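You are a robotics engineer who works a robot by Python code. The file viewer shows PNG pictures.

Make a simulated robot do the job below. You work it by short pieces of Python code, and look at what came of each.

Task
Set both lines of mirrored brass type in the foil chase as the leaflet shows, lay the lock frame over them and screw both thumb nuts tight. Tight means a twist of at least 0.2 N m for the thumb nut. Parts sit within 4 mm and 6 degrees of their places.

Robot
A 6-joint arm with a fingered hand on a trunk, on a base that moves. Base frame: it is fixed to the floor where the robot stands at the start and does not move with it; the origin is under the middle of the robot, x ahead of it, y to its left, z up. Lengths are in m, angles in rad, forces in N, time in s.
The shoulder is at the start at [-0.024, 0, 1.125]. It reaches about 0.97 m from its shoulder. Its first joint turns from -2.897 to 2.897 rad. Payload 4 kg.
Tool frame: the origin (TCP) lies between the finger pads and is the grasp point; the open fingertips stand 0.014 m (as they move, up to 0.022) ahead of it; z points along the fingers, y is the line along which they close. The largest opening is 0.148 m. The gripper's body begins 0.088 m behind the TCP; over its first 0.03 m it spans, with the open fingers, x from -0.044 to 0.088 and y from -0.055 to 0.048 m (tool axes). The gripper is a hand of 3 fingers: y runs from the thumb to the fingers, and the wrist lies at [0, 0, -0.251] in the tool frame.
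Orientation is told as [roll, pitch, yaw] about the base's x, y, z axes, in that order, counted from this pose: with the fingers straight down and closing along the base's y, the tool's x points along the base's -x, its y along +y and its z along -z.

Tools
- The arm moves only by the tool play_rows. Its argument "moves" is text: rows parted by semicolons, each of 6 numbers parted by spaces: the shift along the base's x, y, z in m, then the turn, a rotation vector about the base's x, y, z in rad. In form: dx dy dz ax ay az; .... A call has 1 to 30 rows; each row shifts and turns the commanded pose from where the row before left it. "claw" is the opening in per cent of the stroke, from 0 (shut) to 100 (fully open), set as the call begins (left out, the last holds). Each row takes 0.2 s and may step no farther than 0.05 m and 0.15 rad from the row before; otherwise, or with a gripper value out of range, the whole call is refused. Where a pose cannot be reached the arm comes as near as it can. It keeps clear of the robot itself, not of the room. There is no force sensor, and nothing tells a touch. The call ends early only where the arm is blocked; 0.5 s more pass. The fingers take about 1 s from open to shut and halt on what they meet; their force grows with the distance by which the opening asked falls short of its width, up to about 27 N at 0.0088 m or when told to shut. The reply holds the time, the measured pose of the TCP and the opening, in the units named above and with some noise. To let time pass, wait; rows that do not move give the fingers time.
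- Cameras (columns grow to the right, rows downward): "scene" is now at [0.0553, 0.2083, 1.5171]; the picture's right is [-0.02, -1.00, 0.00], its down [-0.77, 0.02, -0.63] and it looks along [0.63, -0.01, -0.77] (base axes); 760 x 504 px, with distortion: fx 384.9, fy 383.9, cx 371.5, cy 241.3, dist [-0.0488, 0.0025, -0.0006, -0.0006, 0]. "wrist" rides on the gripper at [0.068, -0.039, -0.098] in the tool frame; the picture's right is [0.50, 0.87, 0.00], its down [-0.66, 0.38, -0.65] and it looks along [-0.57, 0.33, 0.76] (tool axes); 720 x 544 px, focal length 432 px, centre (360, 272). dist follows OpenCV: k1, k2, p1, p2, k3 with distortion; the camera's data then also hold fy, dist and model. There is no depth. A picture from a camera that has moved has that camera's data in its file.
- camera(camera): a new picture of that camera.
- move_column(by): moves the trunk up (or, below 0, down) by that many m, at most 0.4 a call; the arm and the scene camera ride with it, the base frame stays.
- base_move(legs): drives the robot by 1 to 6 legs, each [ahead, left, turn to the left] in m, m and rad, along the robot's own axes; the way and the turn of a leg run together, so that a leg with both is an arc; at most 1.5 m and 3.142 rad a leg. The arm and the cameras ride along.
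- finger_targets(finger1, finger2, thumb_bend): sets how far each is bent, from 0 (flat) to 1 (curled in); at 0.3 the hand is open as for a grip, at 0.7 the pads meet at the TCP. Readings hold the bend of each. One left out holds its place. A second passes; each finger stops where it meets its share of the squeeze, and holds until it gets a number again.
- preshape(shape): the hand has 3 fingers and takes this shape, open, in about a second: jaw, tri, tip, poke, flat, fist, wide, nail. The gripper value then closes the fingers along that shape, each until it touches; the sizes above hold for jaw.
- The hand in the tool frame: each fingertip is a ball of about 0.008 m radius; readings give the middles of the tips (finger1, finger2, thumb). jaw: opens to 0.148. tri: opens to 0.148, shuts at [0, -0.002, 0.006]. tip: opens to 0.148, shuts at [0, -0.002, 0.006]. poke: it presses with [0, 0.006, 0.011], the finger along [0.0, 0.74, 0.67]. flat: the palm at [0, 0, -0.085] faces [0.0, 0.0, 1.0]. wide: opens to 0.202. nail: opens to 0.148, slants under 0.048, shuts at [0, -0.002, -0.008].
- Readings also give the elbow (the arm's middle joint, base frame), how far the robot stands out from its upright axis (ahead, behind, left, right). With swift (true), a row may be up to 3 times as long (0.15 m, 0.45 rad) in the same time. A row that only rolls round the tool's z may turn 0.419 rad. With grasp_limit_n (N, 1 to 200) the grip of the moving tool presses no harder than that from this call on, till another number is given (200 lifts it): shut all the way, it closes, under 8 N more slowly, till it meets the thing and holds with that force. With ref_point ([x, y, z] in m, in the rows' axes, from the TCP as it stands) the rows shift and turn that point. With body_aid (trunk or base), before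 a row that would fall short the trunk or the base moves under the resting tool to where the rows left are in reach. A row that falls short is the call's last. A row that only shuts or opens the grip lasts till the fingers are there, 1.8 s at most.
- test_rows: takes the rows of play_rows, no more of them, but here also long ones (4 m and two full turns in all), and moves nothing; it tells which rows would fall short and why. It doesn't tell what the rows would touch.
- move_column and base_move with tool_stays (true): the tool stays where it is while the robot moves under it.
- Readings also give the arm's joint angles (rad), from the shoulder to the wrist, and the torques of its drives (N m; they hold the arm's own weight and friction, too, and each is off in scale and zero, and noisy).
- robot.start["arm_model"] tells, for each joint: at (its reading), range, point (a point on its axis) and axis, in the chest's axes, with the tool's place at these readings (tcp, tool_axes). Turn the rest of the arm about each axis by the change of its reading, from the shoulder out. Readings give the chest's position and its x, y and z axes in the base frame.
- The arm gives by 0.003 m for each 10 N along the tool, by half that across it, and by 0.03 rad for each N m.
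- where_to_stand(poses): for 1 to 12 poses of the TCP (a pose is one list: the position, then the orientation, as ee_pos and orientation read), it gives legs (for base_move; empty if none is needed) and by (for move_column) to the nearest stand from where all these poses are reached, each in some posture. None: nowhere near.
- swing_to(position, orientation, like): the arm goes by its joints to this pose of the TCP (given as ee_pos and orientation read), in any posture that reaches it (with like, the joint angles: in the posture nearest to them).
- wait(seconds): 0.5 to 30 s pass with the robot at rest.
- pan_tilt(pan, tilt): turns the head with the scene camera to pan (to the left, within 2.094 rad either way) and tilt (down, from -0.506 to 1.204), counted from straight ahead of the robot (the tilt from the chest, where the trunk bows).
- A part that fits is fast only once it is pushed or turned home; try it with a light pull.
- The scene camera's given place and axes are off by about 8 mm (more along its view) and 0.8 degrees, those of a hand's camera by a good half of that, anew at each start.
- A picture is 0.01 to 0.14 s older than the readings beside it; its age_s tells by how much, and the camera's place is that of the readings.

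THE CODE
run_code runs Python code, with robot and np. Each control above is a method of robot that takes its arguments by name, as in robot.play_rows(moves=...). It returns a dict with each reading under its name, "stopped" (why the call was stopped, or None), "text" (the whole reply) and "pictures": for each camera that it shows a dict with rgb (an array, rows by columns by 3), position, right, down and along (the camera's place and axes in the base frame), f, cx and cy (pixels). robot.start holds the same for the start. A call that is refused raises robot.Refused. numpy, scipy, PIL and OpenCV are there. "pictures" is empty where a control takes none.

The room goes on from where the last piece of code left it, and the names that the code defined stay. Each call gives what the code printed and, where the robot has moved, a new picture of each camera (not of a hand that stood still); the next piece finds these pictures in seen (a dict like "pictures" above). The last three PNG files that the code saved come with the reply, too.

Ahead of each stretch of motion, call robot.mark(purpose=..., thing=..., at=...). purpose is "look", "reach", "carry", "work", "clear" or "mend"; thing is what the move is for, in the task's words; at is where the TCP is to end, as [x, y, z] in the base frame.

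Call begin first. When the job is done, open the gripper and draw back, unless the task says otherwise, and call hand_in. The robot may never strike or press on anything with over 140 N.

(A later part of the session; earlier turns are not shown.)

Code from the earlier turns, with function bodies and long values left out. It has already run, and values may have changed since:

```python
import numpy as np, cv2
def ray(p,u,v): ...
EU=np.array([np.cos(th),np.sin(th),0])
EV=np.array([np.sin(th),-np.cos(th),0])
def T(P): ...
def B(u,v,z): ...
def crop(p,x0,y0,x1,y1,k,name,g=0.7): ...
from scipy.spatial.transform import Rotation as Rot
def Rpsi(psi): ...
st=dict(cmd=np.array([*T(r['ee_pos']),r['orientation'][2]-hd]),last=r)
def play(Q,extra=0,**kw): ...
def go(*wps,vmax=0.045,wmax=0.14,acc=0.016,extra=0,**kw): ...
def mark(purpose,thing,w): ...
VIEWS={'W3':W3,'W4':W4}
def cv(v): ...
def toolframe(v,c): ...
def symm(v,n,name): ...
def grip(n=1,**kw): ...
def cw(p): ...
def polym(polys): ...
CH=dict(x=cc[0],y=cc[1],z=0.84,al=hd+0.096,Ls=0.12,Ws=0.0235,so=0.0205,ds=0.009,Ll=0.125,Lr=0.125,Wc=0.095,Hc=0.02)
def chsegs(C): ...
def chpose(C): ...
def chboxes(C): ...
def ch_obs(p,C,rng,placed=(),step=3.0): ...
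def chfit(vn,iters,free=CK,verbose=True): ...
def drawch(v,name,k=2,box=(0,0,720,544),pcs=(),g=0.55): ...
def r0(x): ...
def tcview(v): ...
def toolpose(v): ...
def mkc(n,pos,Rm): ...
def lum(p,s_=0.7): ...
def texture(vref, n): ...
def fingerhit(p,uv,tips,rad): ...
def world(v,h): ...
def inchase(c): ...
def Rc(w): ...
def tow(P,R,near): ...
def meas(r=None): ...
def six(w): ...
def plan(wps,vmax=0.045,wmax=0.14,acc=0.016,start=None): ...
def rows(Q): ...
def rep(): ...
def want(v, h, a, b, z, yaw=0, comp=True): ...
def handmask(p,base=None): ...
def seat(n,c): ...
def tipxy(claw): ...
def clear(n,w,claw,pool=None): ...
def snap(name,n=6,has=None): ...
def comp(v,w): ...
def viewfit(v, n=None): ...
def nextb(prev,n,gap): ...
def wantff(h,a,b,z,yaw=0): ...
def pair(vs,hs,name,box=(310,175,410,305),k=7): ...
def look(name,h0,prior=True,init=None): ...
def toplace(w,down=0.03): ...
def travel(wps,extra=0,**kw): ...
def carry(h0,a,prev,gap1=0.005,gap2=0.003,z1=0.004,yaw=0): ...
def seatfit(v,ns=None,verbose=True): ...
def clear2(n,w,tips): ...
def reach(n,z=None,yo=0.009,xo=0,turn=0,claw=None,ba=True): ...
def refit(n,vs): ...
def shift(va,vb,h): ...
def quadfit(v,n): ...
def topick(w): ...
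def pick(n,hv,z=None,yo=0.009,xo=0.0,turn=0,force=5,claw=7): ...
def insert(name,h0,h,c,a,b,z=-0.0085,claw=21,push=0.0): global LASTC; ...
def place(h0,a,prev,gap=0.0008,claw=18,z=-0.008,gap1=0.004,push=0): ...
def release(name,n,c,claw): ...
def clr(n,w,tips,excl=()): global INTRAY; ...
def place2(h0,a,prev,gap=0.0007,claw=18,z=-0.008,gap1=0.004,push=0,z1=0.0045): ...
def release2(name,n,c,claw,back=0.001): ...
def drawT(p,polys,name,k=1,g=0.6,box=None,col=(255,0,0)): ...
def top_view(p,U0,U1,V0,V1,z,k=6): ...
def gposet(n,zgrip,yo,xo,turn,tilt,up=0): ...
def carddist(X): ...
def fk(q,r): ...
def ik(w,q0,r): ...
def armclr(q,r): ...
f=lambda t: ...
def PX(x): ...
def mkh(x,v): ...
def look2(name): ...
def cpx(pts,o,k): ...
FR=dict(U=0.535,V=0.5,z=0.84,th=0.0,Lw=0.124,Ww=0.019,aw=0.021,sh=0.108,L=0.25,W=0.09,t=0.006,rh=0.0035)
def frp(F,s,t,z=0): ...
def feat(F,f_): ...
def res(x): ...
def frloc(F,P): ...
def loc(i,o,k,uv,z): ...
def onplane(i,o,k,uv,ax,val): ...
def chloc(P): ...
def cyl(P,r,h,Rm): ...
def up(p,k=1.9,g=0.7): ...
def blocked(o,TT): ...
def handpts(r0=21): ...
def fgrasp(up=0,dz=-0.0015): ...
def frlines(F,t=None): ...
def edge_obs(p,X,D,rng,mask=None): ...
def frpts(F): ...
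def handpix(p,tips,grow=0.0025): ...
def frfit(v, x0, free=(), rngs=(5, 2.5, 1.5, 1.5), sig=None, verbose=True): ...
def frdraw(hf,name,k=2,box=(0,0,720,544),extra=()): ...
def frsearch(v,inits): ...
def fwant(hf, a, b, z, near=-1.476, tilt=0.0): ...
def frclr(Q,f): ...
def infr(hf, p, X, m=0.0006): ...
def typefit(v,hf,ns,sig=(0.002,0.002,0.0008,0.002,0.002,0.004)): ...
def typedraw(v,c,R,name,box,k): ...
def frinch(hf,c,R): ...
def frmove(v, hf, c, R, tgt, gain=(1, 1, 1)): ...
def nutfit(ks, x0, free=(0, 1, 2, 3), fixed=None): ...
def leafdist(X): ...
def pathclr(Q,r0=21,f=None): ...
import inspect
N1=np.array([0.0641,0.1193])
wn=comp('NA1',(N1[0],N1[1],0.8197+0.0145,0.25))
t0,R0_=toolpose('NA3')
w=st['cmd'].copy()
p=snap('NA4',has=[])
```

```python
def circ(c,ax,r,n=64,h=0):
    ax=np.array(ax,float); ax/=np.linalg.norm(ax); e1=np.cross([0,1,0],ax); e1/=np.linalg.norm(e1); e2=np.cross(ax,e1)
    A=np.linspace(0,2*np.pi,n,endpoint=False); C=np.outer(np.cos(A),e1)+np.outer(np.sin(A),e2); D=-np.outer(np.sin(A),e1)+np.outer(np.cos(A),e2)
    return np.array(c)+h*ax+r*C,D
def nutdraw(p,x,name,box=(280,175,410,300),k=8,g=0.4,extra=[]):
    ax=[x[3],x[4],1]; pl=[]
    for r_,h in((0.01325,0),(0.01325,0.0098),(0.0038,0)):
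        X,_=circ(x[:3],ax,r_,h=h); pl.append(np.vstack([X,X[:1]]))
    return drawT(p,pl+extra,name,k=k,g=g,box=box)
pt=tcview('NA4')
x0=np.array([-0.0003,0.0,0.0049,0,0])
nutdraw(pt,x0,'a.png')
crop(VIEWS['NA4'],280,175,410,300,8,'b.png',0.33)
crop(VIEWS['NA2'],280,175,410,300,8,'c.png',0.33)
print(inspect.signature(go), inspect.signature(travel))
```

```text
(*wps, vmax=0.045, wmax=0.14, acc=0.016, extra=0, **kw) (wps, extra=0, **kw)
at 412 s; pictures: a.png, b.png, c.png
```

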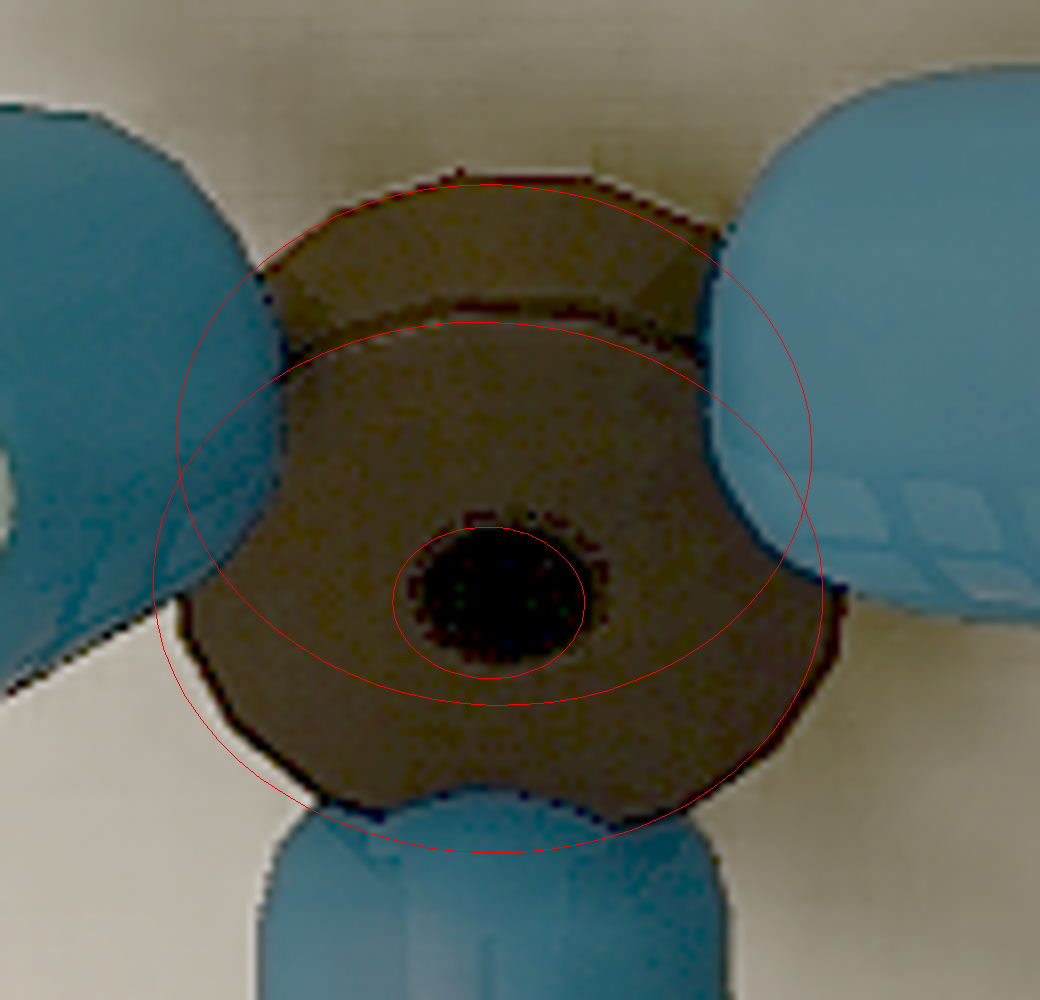

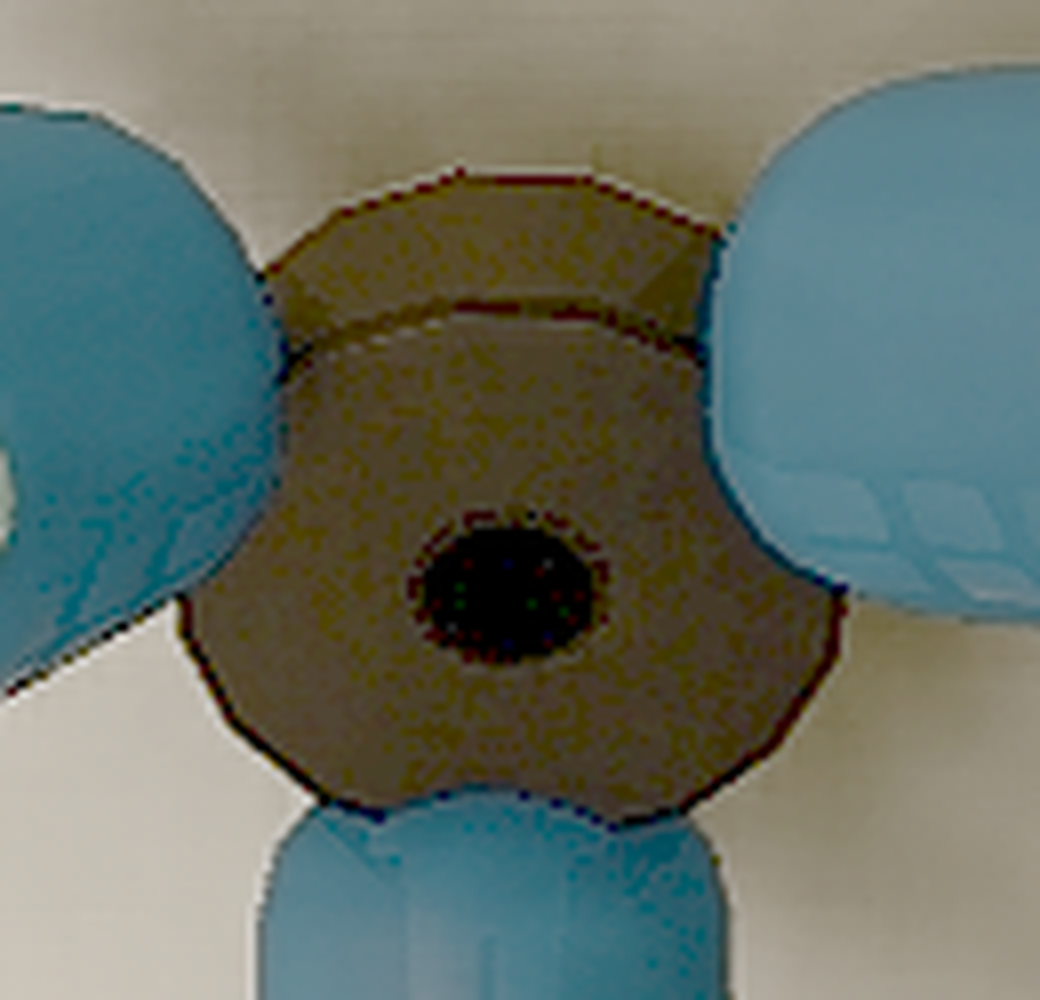

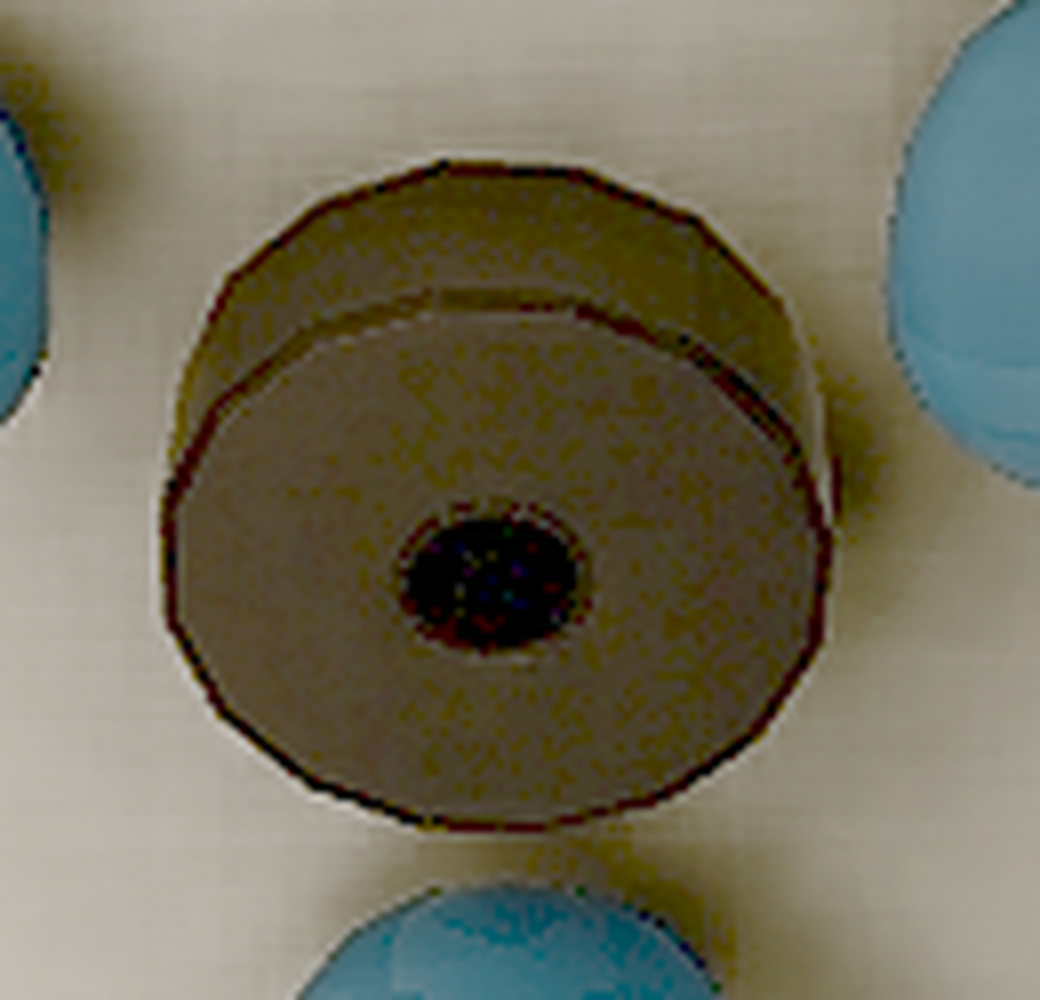

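```python
NT=np.array([0.00047,0.00052,0.0049,0,0])
nutdraw(pt,NT,'a.png')
wps=[(0.056,0.165,0.878,0.27),(0.062,0.262,0.897,0.36),(0.16,0.320,0.902,0.56),(0.29,0.314,0.902,0.80),(0.376,0.306,0.898,0.95)]
Q=plan(wps,acc=0.012); print(len(Q))
print(pathclr(Q,21)); print(pathclr(Q,21,f=carddist))
print(robot.test_rows(moves='; '.join(rows(Q)))['text'])
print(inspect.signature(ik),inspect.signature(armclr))
r=st['last']; q=np.array(r['joint angles'])
try:
    for w in Q:
        q=ik(w,q,r); q=q[0] if isinstance(q,tuple) else q
        print(np.round(w[:4],3),np.round(q,2),armclr(q,r))
except Exception as e: print(e)
```

```text
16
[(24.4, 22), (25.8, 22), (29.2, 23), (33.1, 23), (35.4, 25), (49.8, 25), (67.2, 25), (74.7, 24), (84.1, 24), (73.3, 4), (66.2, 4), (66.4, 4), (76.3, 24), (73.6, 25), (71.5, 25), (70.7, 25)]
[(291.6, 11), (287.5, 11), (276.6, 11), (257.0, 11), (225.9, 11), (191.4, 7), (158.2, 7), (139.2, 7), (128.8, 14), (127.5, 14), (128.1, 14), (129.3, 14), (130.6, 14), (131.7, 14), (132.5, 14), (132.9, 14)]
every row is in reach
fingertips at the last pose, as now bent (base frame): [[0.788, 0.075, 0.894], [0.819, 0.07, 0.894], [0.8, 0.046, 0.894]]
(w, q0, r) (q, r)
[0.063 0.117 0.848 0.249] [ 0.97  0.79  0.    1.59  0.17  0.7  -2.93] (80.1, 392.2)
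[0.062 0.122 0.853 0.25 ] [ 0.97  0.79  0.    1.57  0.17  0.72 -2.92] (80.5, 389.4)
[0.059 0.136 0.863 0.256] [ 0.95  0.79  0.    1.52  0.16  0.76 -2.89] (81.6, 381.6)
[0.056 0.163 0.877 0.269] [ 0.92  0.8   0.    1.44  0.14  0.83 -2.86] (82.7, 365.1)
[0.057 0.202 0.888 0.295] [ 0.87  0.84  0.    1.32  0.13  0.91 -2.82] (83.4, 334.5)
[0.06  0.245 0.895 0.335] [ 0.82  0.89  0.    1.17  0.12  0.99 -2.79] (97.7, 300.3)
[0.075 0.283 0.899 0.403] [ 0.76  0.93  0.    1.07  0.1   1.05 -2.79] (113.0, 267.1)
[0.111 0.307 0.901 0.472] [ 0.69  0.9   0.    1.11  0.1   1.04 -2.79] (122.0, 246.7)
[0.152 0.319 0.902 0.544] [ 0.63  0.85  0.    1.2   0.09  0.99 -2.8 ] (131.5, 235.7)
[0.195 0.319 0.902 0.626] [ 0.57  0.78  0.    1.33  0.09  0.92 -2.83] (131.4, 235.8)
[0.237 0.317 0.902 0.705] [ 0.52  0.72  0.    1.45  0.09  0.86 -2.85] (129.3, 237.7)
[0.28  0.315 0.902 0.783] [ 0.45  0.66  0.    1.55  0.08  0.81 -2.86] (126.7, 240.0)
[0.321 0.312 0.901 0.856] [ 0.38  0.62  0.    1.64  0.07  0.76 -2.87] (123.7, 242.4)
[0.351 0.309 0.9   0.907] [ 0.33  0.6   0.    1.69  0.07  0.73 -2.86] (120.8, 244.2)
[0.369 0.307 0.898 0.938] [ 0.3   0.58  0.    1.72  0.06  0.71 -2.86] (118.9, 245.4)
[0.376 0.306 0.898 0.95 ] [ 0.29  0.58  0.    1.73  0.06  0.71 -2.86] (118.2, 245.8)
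at 412 s; pictures: scene, wrist, a.png
```

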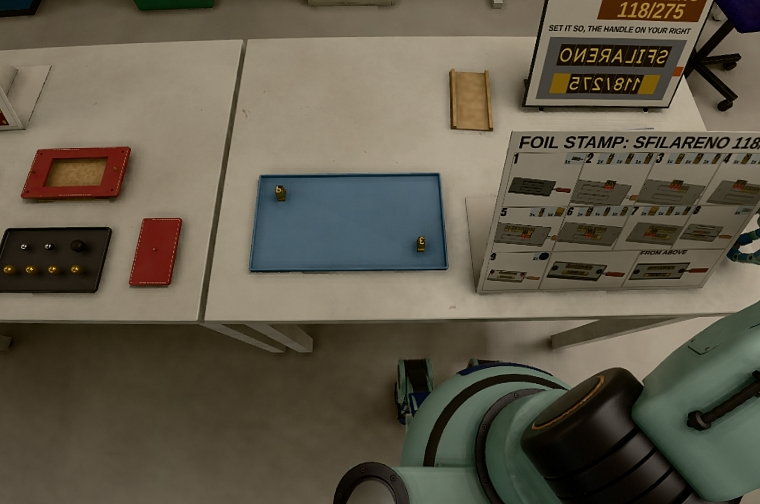

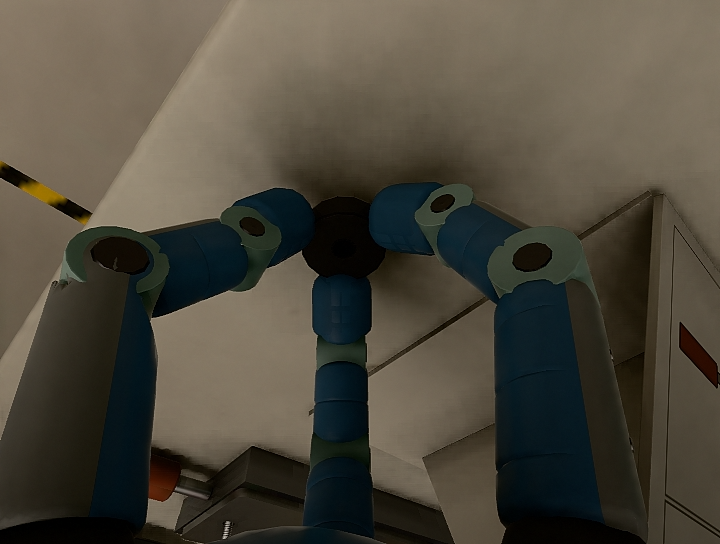

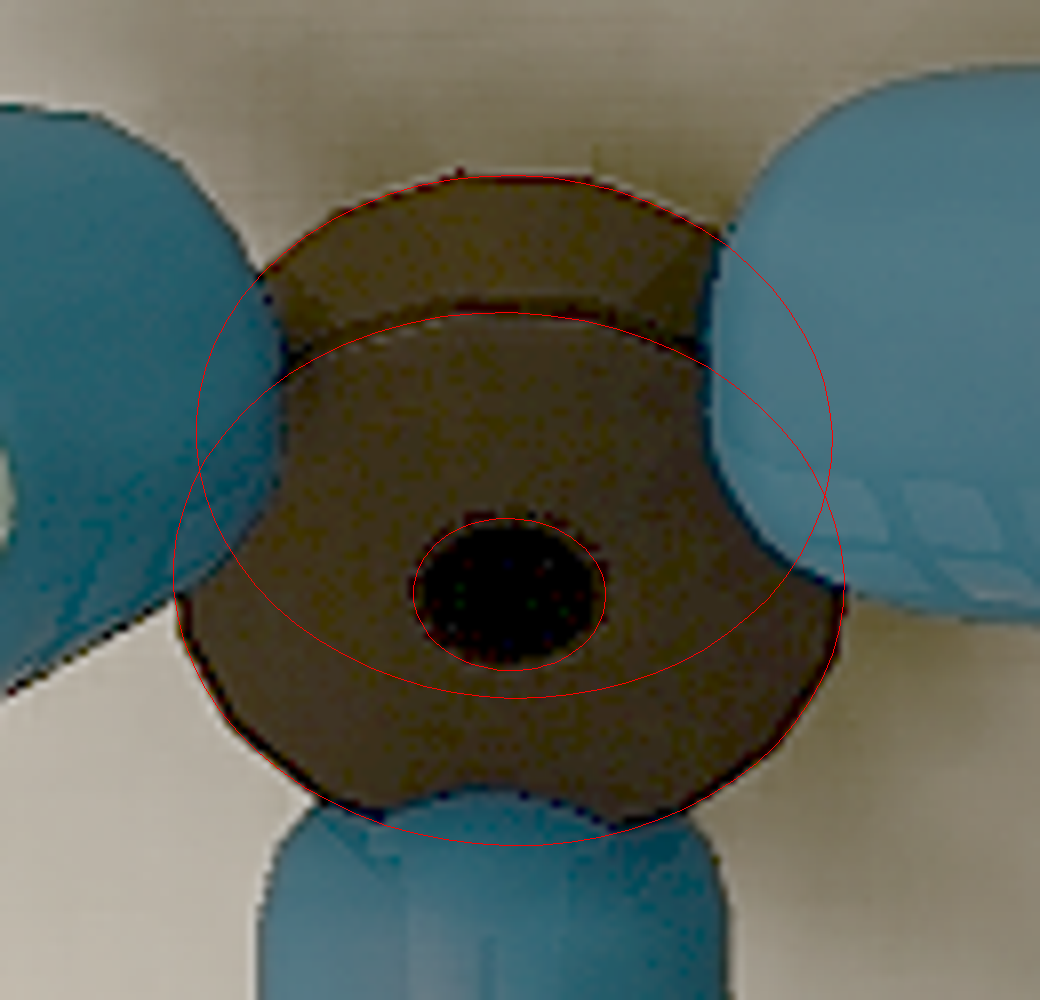

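```python
mark('carry','thumb nut',(0.376,0.306,0.869))
travel(wps)
p=snap('SA1',has=[])
crop(p,220,100,480,320,5,'a.png',0.5)
print(st['last']['joint torques'], st['last']['bend'])
```

```text
rows 15 wmax 0.14
t 415.7 at [0.3771 0.3061 0.8986 0.9538] err mm [1.1 0.1 0.6] mrad [ 4. -3. -0.] w 0.0245 q7 -2.861 tips [[17.0, 8.7, 5.5], [-14.6, 9.4, 4.8], [0.2, -18.0, 4.5]]
[1.47, -19.99, 0.2, -6.73, -0.08, 0.13, 0.08] [0.64, 0.66, 0.64]
at 416 s; pictures: scene, wrist, a.png
```

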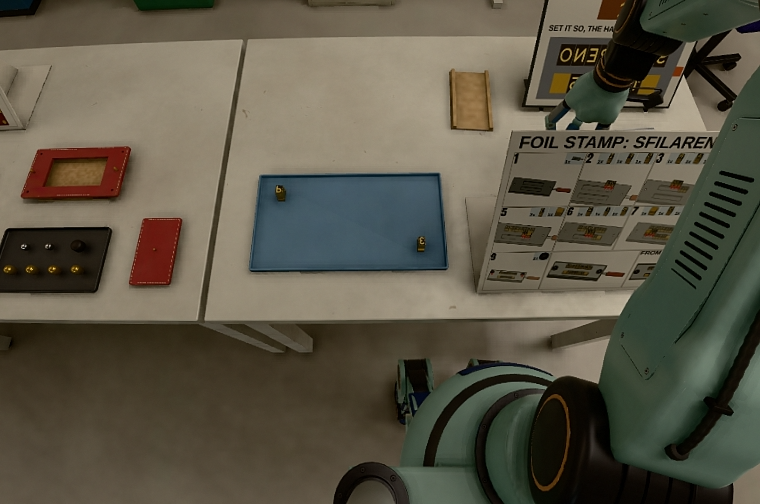

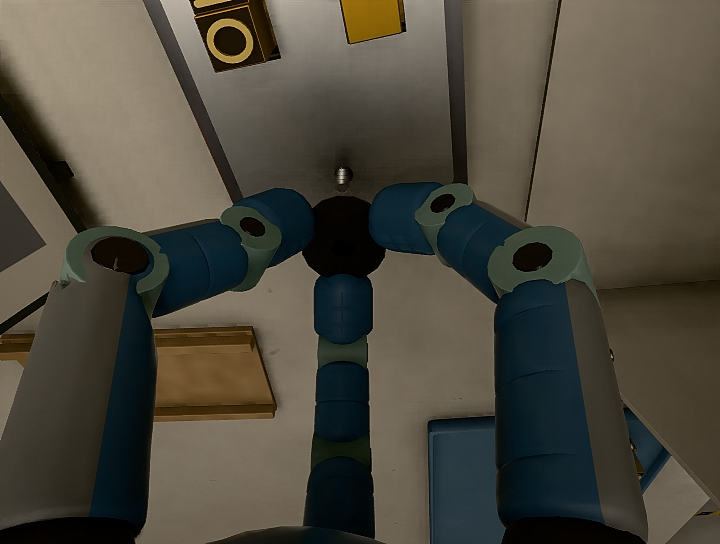

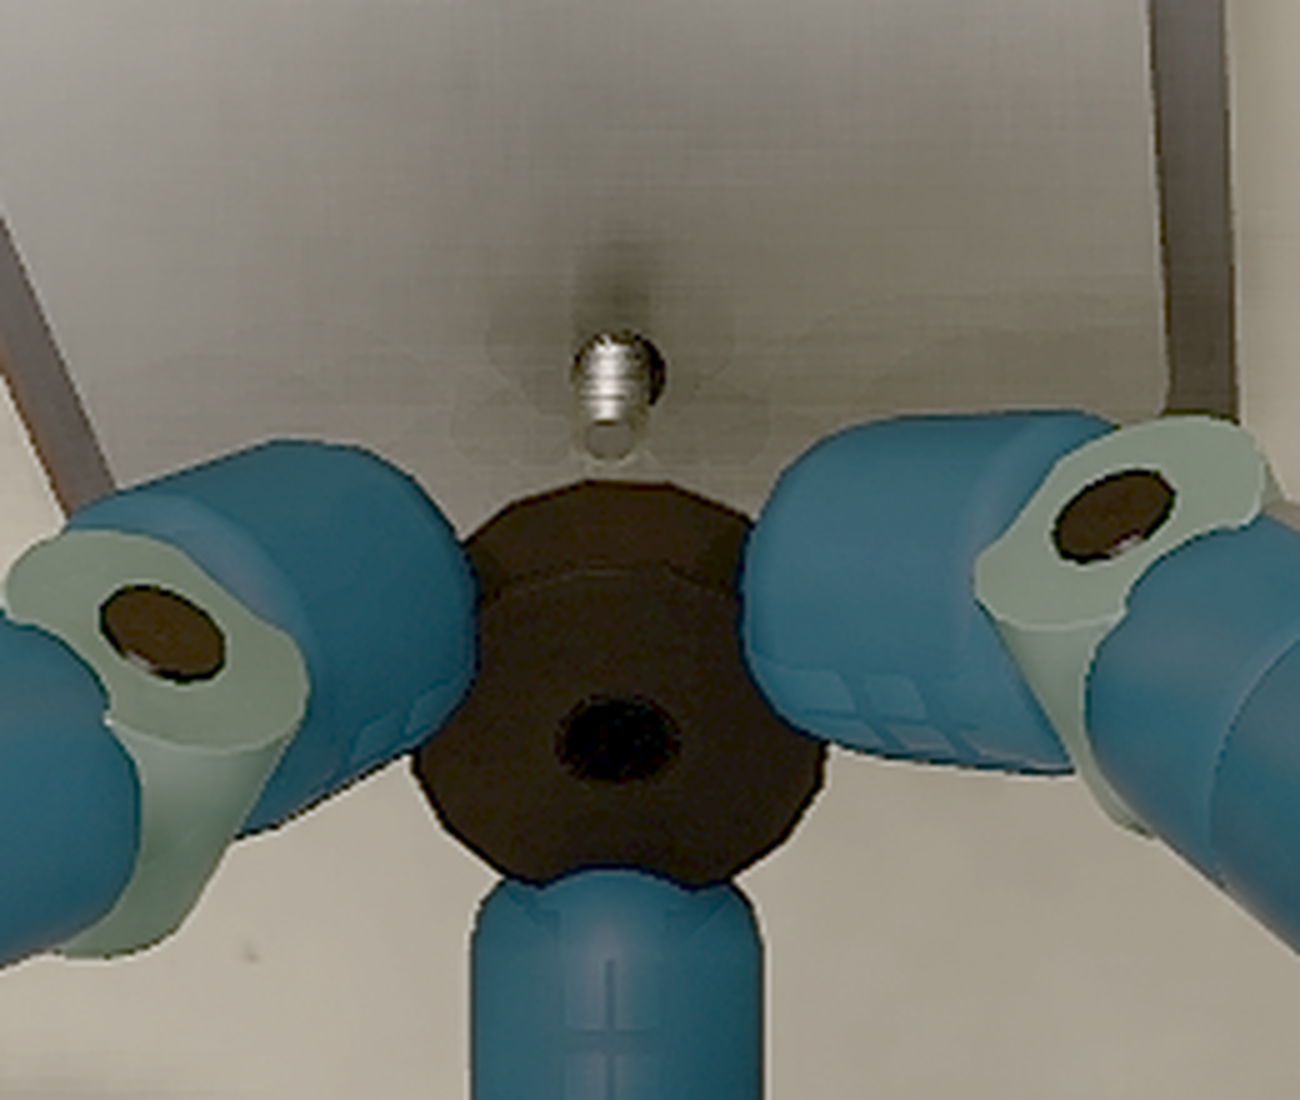

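```python
v=cv('SA1'); pt=tcview('SA1')
crop(VIEWS['SA1'],322,158,364,200,24,'b.png',0.6)
def onzT(p,u,v_,z):
    o,d=ray(p,u,v_); return o+d*(z-o[2])/d[2]
tip=onzT(v,341.1,187.1,0.8558); print(T(tip))
hole=onzT(v,343.1,174.5,0.8463); print(T(hole))
t0,R0_=toolpose('SA1'); print('tcp',T(t0)); print('tip in tool',R0_.T@(tip-t0),'hole',R0_.T@(hole-t0))
nb=t0+R0_@np.array([NT[0],NT[1],0.0147]); print('nut bottom',T(nb))
def studpl(c,z0=0.8463,z1=0.8558):
    pl=[]
    for r_,z in((0.003,z0),(0.003,z1-0.001),(0.0021,z1)):
        X,_=circ([c[0],c[1],z],[0,0,1],r_); pl.append(np.vstack([X,X[:1]]))
    return pl
drawT(v,studpl(tip),'a.png',k=24,g=0.6,box=(322,158,364,200))
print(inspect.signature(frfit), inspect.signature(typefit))
```

```text
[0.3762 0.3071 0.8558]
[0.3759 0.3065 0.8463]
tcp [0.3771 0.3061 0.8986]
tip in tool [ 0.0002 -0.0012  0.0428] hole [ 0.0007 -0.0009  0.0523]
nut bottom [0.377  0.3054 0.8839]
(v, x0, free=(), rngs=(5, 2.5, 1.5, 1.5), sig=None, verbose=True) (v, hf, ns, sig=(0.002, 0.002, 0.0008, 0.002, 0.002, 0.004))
at 416 s; pictures: b.png, a.png
```

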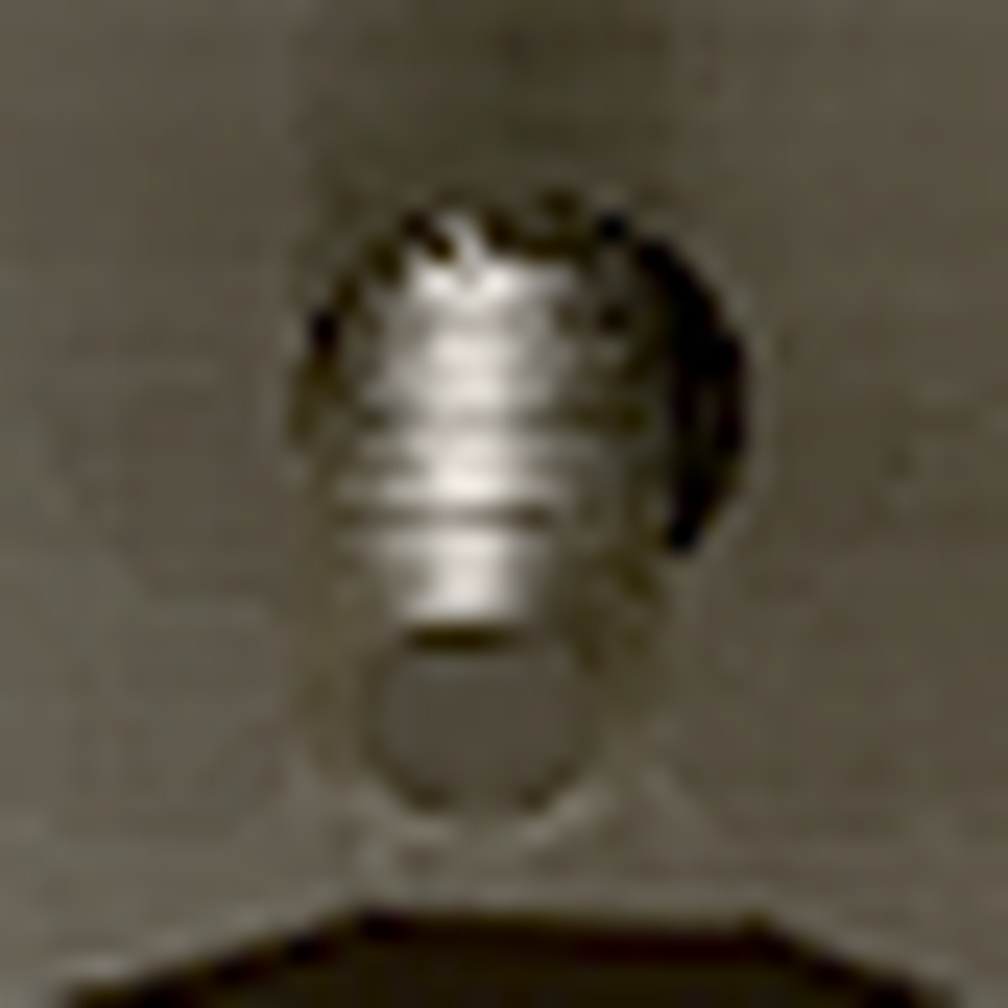

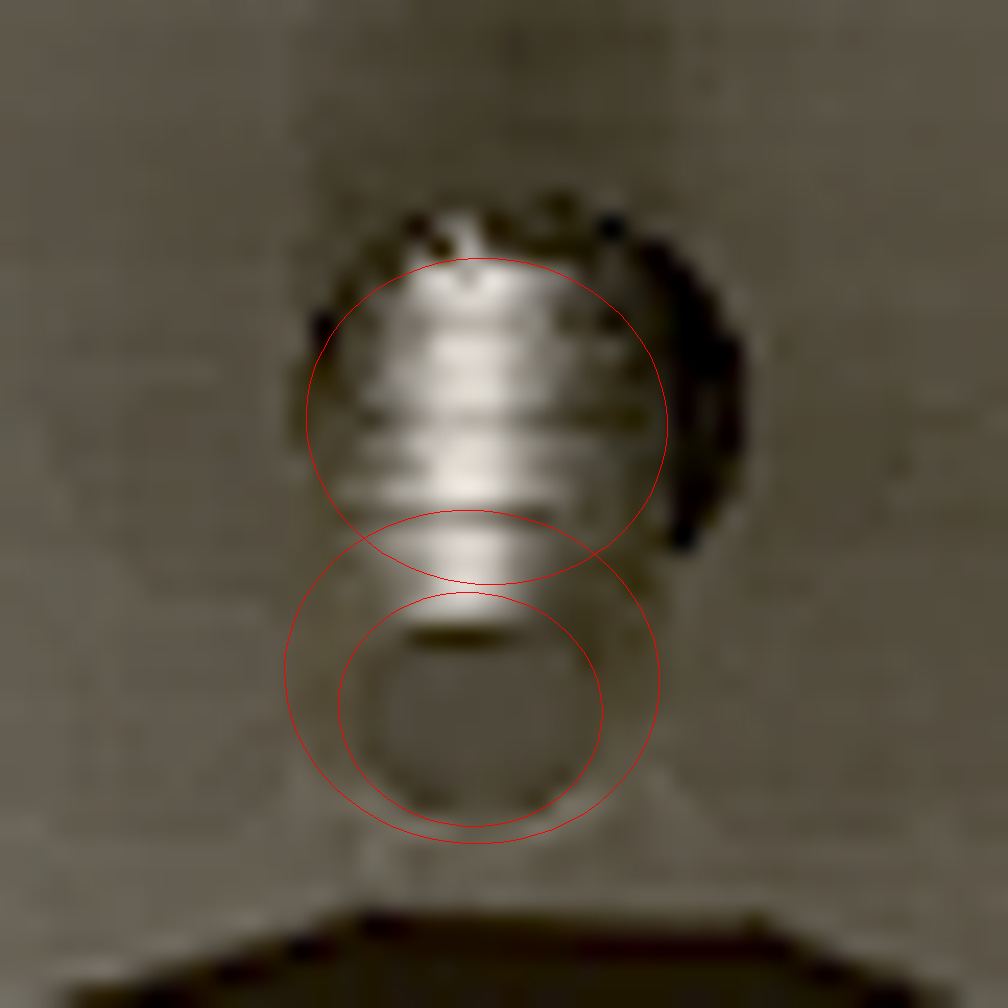

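```python
import linecache
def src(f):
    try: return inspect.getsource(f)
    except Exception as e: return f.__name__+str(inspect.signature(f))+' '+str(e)
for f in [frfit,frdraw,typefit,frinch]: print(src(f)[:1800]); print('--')
print(FR)
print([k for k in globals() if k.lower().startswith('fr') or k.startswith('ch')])
crop(VIEWS['NA1'],205,485,250,530,20,'a.png',0.6)
crop(VIEWS['NA4'],205,505,250,544,20,'b.png',0.6)
```

```text
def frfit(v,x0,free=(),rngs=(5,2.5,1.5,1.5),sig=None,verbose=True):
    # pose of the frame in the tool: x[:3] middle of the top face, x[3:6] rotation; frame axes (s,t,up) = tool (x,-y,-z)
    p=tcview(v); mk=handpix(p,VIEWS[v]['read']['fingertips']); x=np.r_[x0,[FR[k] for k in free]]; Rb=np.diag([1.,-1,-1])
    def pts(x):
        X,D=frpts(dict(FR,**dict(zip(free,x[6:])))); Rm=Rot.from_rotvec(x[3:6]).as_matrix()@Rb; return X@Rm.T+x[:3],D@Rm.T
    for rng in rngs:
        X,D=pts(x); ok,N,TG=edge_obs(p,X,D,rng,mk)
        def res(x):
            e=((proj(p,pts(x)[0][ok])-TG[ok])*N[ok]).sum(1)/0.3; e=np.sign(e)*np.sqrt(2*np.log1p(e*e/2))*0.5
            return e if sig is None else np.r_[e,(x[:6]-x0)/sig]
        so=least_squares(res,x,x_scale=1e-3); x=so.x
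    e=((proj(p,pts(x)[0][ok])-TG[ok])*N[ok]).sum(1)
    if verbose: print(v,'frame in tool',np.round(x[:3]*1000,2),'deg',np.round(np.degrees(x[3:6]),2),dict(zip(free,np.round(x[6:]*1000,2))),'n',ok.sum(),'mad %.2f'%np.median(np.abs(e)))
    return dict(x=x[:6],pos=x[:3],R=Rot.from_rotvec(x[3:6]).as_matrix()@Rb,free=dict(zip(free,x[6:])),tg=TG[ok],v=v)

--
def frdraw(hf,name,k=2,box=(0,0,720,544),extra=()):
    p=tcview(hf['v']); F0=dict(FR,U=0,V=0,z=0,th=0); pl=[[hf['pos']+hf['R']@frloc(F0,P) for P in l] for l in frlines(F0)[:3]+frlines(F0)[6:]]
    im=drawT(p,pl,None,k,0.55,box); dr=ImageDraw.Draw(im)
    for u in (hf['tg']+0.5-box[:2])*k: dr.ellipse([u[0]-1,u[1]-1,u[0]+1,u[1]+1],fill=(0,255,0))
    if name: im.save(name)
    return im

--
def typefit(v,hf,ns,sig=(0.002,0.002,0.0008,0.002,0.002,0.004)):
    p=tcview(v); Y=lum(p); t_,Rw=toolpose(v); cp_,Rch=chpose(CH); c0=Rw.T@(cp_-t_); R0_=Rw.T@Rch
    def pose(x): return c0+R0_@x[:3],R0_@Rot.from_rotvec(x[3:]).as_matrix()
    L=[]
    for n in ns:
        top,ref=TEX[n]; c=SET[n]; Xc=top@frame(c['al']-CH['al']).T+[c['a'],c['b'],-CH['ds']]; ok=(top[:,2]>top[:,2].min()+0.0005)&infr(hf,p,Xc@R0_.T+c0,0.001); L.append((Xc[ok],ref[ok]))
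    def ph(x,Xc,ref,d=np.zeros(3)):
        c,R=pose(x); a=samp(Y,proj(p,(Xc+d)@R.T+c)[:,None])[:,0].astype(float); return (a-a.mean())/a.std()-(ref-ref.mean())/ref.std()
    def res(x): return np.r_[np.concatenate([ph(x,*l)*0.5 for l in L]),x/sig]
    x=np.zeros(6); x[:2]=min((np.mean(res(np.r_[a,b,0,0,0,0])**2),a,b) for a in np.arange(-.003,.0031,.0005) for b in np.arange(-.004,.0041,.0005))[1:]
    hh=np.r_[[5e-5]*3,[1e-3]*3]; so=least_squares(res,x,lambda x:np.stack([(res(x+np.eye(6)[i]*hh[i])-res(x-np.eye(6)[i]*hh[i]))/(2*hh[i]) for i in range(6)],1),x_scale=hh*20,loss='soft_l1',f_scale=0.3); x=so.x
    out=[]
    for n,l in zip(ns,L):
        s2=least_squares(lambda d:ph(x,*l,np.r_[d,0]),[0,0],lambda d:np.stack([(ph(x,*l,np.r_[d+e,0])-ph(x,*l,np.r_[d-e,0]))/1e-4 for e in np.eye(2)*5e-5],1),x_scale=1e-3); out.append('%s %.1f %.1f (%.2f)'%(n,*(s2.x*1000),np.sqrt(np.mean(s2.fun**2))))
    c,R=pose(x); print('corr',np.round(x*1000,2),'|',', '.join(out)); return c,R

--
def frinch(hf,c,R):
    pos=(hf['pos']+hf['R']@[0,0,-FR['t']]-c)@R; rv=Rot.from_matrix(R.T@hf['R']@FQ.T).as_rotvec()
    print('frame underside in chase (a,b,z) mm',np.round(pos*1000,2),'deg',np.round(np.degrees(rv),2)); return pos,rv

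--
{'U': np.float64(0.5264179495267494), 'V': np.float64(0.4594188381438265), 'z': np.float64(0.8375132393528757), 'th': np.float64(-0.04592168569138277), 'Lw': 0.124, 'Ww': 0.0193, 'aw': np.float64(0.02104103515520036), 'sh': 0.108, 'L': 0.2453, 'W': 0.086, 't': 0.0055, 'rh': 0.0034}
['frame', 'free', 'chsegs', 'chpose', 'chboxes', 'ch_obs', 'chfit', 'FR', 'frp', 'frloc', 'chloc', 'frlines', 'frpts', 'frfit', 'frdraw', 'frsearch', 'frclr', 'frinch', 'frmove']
at 416 s; pictures: a.png, b.png
```

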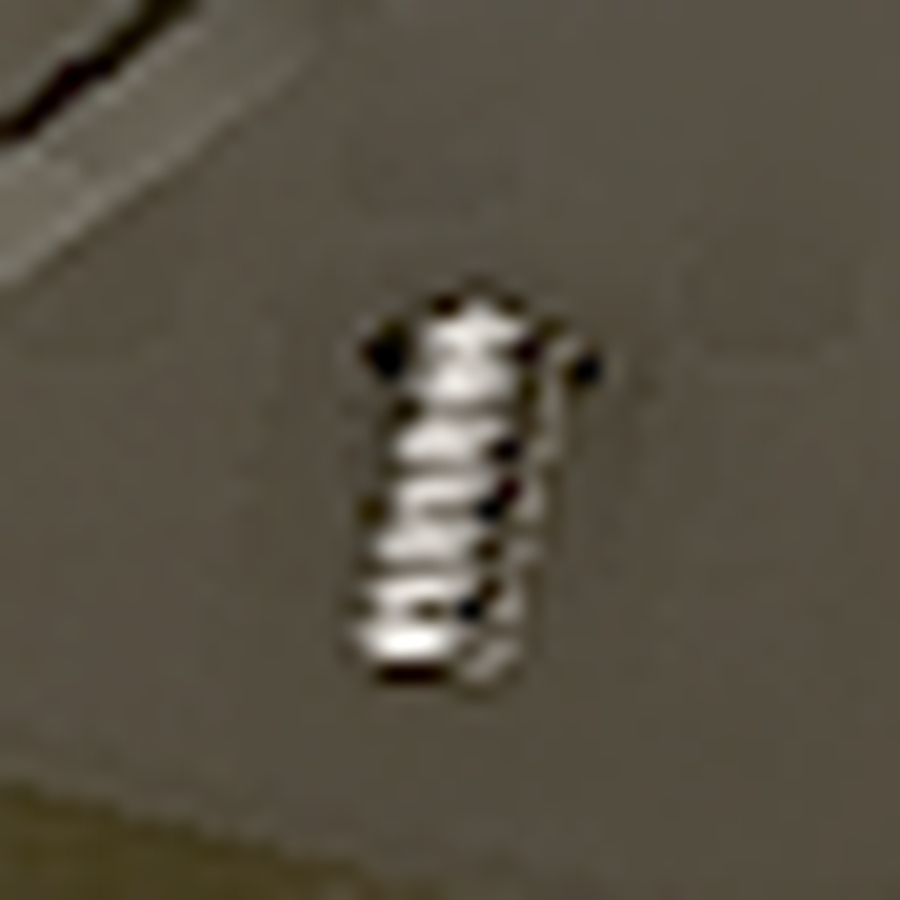

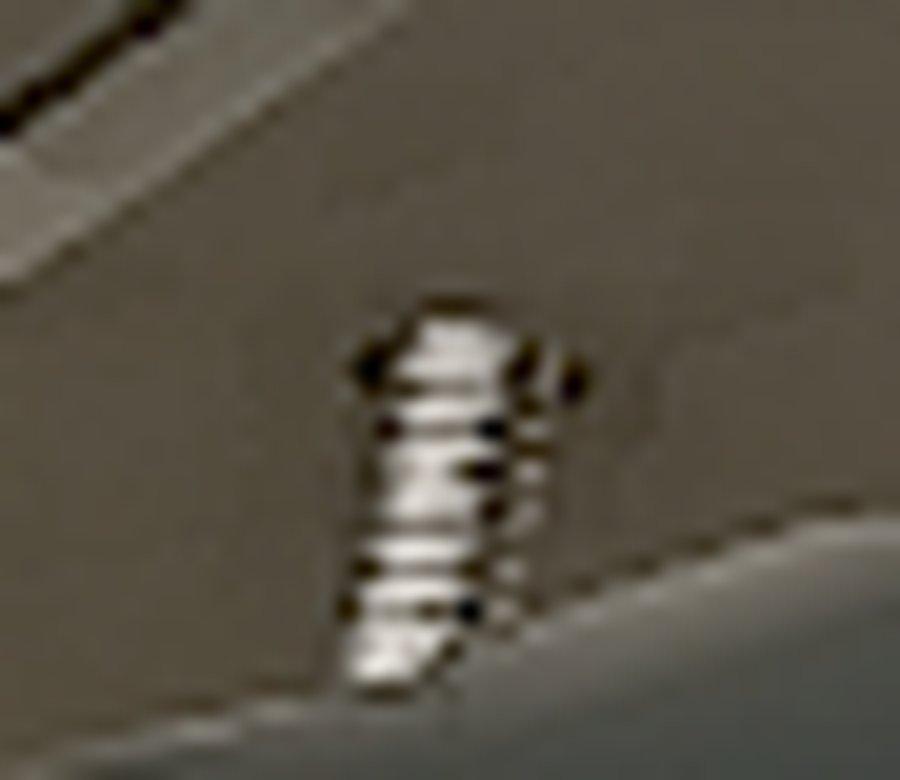

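```python
cp_,Rch=chpose(CH); print(T(cp_),np.round(Rch,3))
tipL=onzT(v,341.4,187.5,0.8558); print(T(tipL))
bw=Rch[:,1].copy(); bw[2]=0; bw/=np.linalg.norm(bw)
if bw@(tipL-cp_)<0: bw=-bw
RFW=np.stack([bw,np.cross([0,0,1],bw),[0,0,1]],1); PFW=tipL-0.108*bw; PFW[2]=0.8463
Rb=np.diag([1.,-1,-1])
def frloc2(vn,rngs=(6,3,1.5,1.5),sig=(0.002,0.002,0.0005,0.002,0.002,0.006),verbose=True):
    t0,R0_=toolpose(vn); x0=np.r_[R0_.T@(PFW-t0),Rot.from_matrix(R0_.T@RFW@Rb).as_rotvec()]
    hf=frfit(vn,x0,rngs=rngs,sig=np.array(sig),verbose=verbose); return hf
hf=frloc2('SA1'); frdraw(hf,'a.png')
t0,R0_=toolpose('SA1'); SL=hf['R'].T@(R0_.T@(tipL-t0)-hf['pos']); print('stud tip in frame',SL*1000)
print('frame in world',T(t0+R0_@hf['pos']),T(PFW))
```

```text
[0.269  0.3166 0.8408] [[ 0.521  0.854  0.   ]
 [-0.854  0.521  0.   ]
 [ 0.     0.     1.   ]]
[0.3763 0.307  0.8558]
SA1 frame in tool [ 82.2  -71.3   52.46] deg [ -0.02   0.23 139.09] {} n 83 mad 0.09
stud tip in frame [108.0731  -0.6152   9.5095]
frame in world [0.2687 0.3169 0.8463] [0.2688 0.3172 0.8463]
at 416 s; pictures: a.png
```

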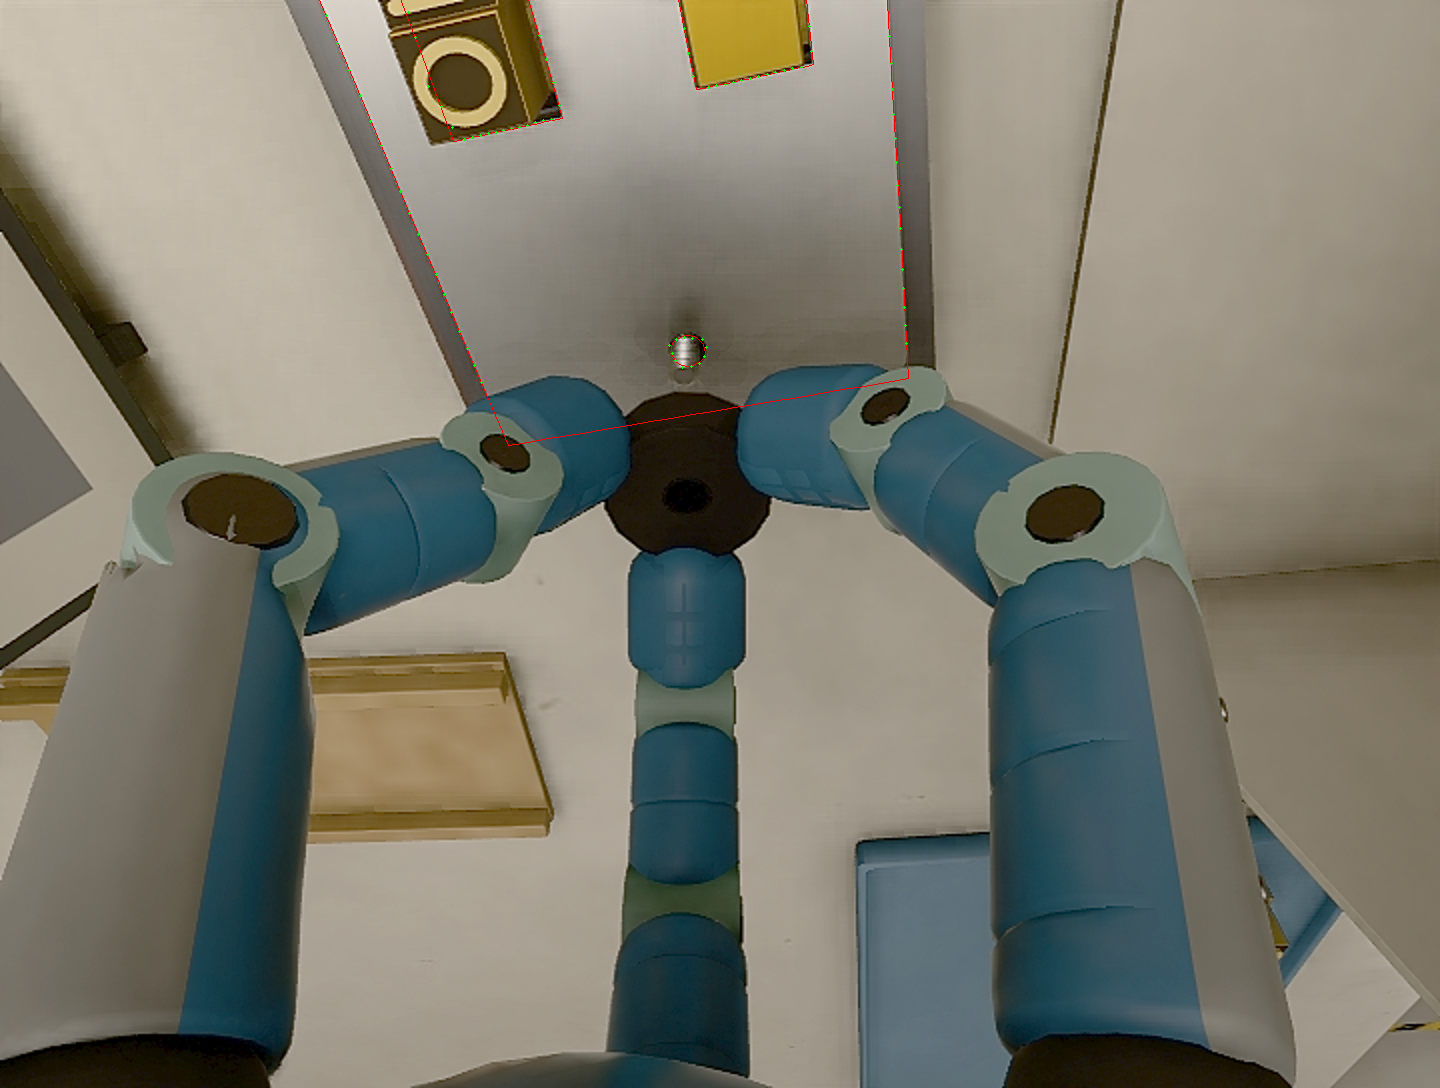

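```python
def nuttcp(S,psi,zb,NT=NT):
    # TCP pose that puts the nut's bottom centre at S (U,V), height zb
    off=Rpsi(psi)@np.array([NT[0],NT[1],NT[2]+0.0098]) if Rpsi(psi).shape==(3,3) else None
    return np.r_[T(B(S[0],S[1],zb)-off),psi]
SLT=T(tipL)[:2]
wt=nuttcp(SLT,0.9538,0.8558+0.0025); print(wt)
w=comp('SA1',wt); print(w)
go(w,acc=0.006,extra=1)
def chk(name,SLf,NT=NT):
    p=snap(name,has=[]); hf=frloc2(name); s=hf['pos']+hf['R']@SLf; t0,R0_=toolpose(name)
    d=s-np.array([NT[0],NT[1],NT[2]+0.0098]); dw=R0_@d
    print('stud tip in tool',np.round(s*1000,2),' stud - nut bottom (U,V,z) mm',np.round([dw@EU*1000,dw@EV*1000,dw[2]*1000],2),'stud world',T(t0+R0_@s),'tq',st['last']['joint torques'])
    return hf,np.array([dw@EU,dw@EV,dw[2]])
hf,d=chk('SA2',SL); frdraw(hf,'a.png'); nutdraw(tcview('SA2'),NT,'b.png')
```

```text
[0.3764 0.3077 0.873  0.9538]
[0.3754 0.3076 0.8724 0.95   0.0016 0.0002]
t 416.8 at [0.3759 0.3088 0.8729 0.9538] err mm [0.5 1.2 0.5] mrad [ 4. -3. -1.] w 0.0245 q7 -2.866 tips [[17.0, 8.7, 5.5], [-14.6, 9.4, 4.8], [0.2, -18.0, 4.5]]
SA2 frame in tool [ 81.65 -68.99  26.64] deg [  0.02   0.06 138.9 ] {} n 74 mad 0.21
stud tip in tool [-0.2   1.59 17.13]  stud - nut bottom (U,V,z) mm [ 1.16 -0.48 -2.43] stud world [0.377  0.3076 0.8558] tq [1.32, -21.42, 0.67, -6.33, -0.13, -0.04, 0.09]
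at 417 s; pictures: scene, wrist, a.png, b.png
```

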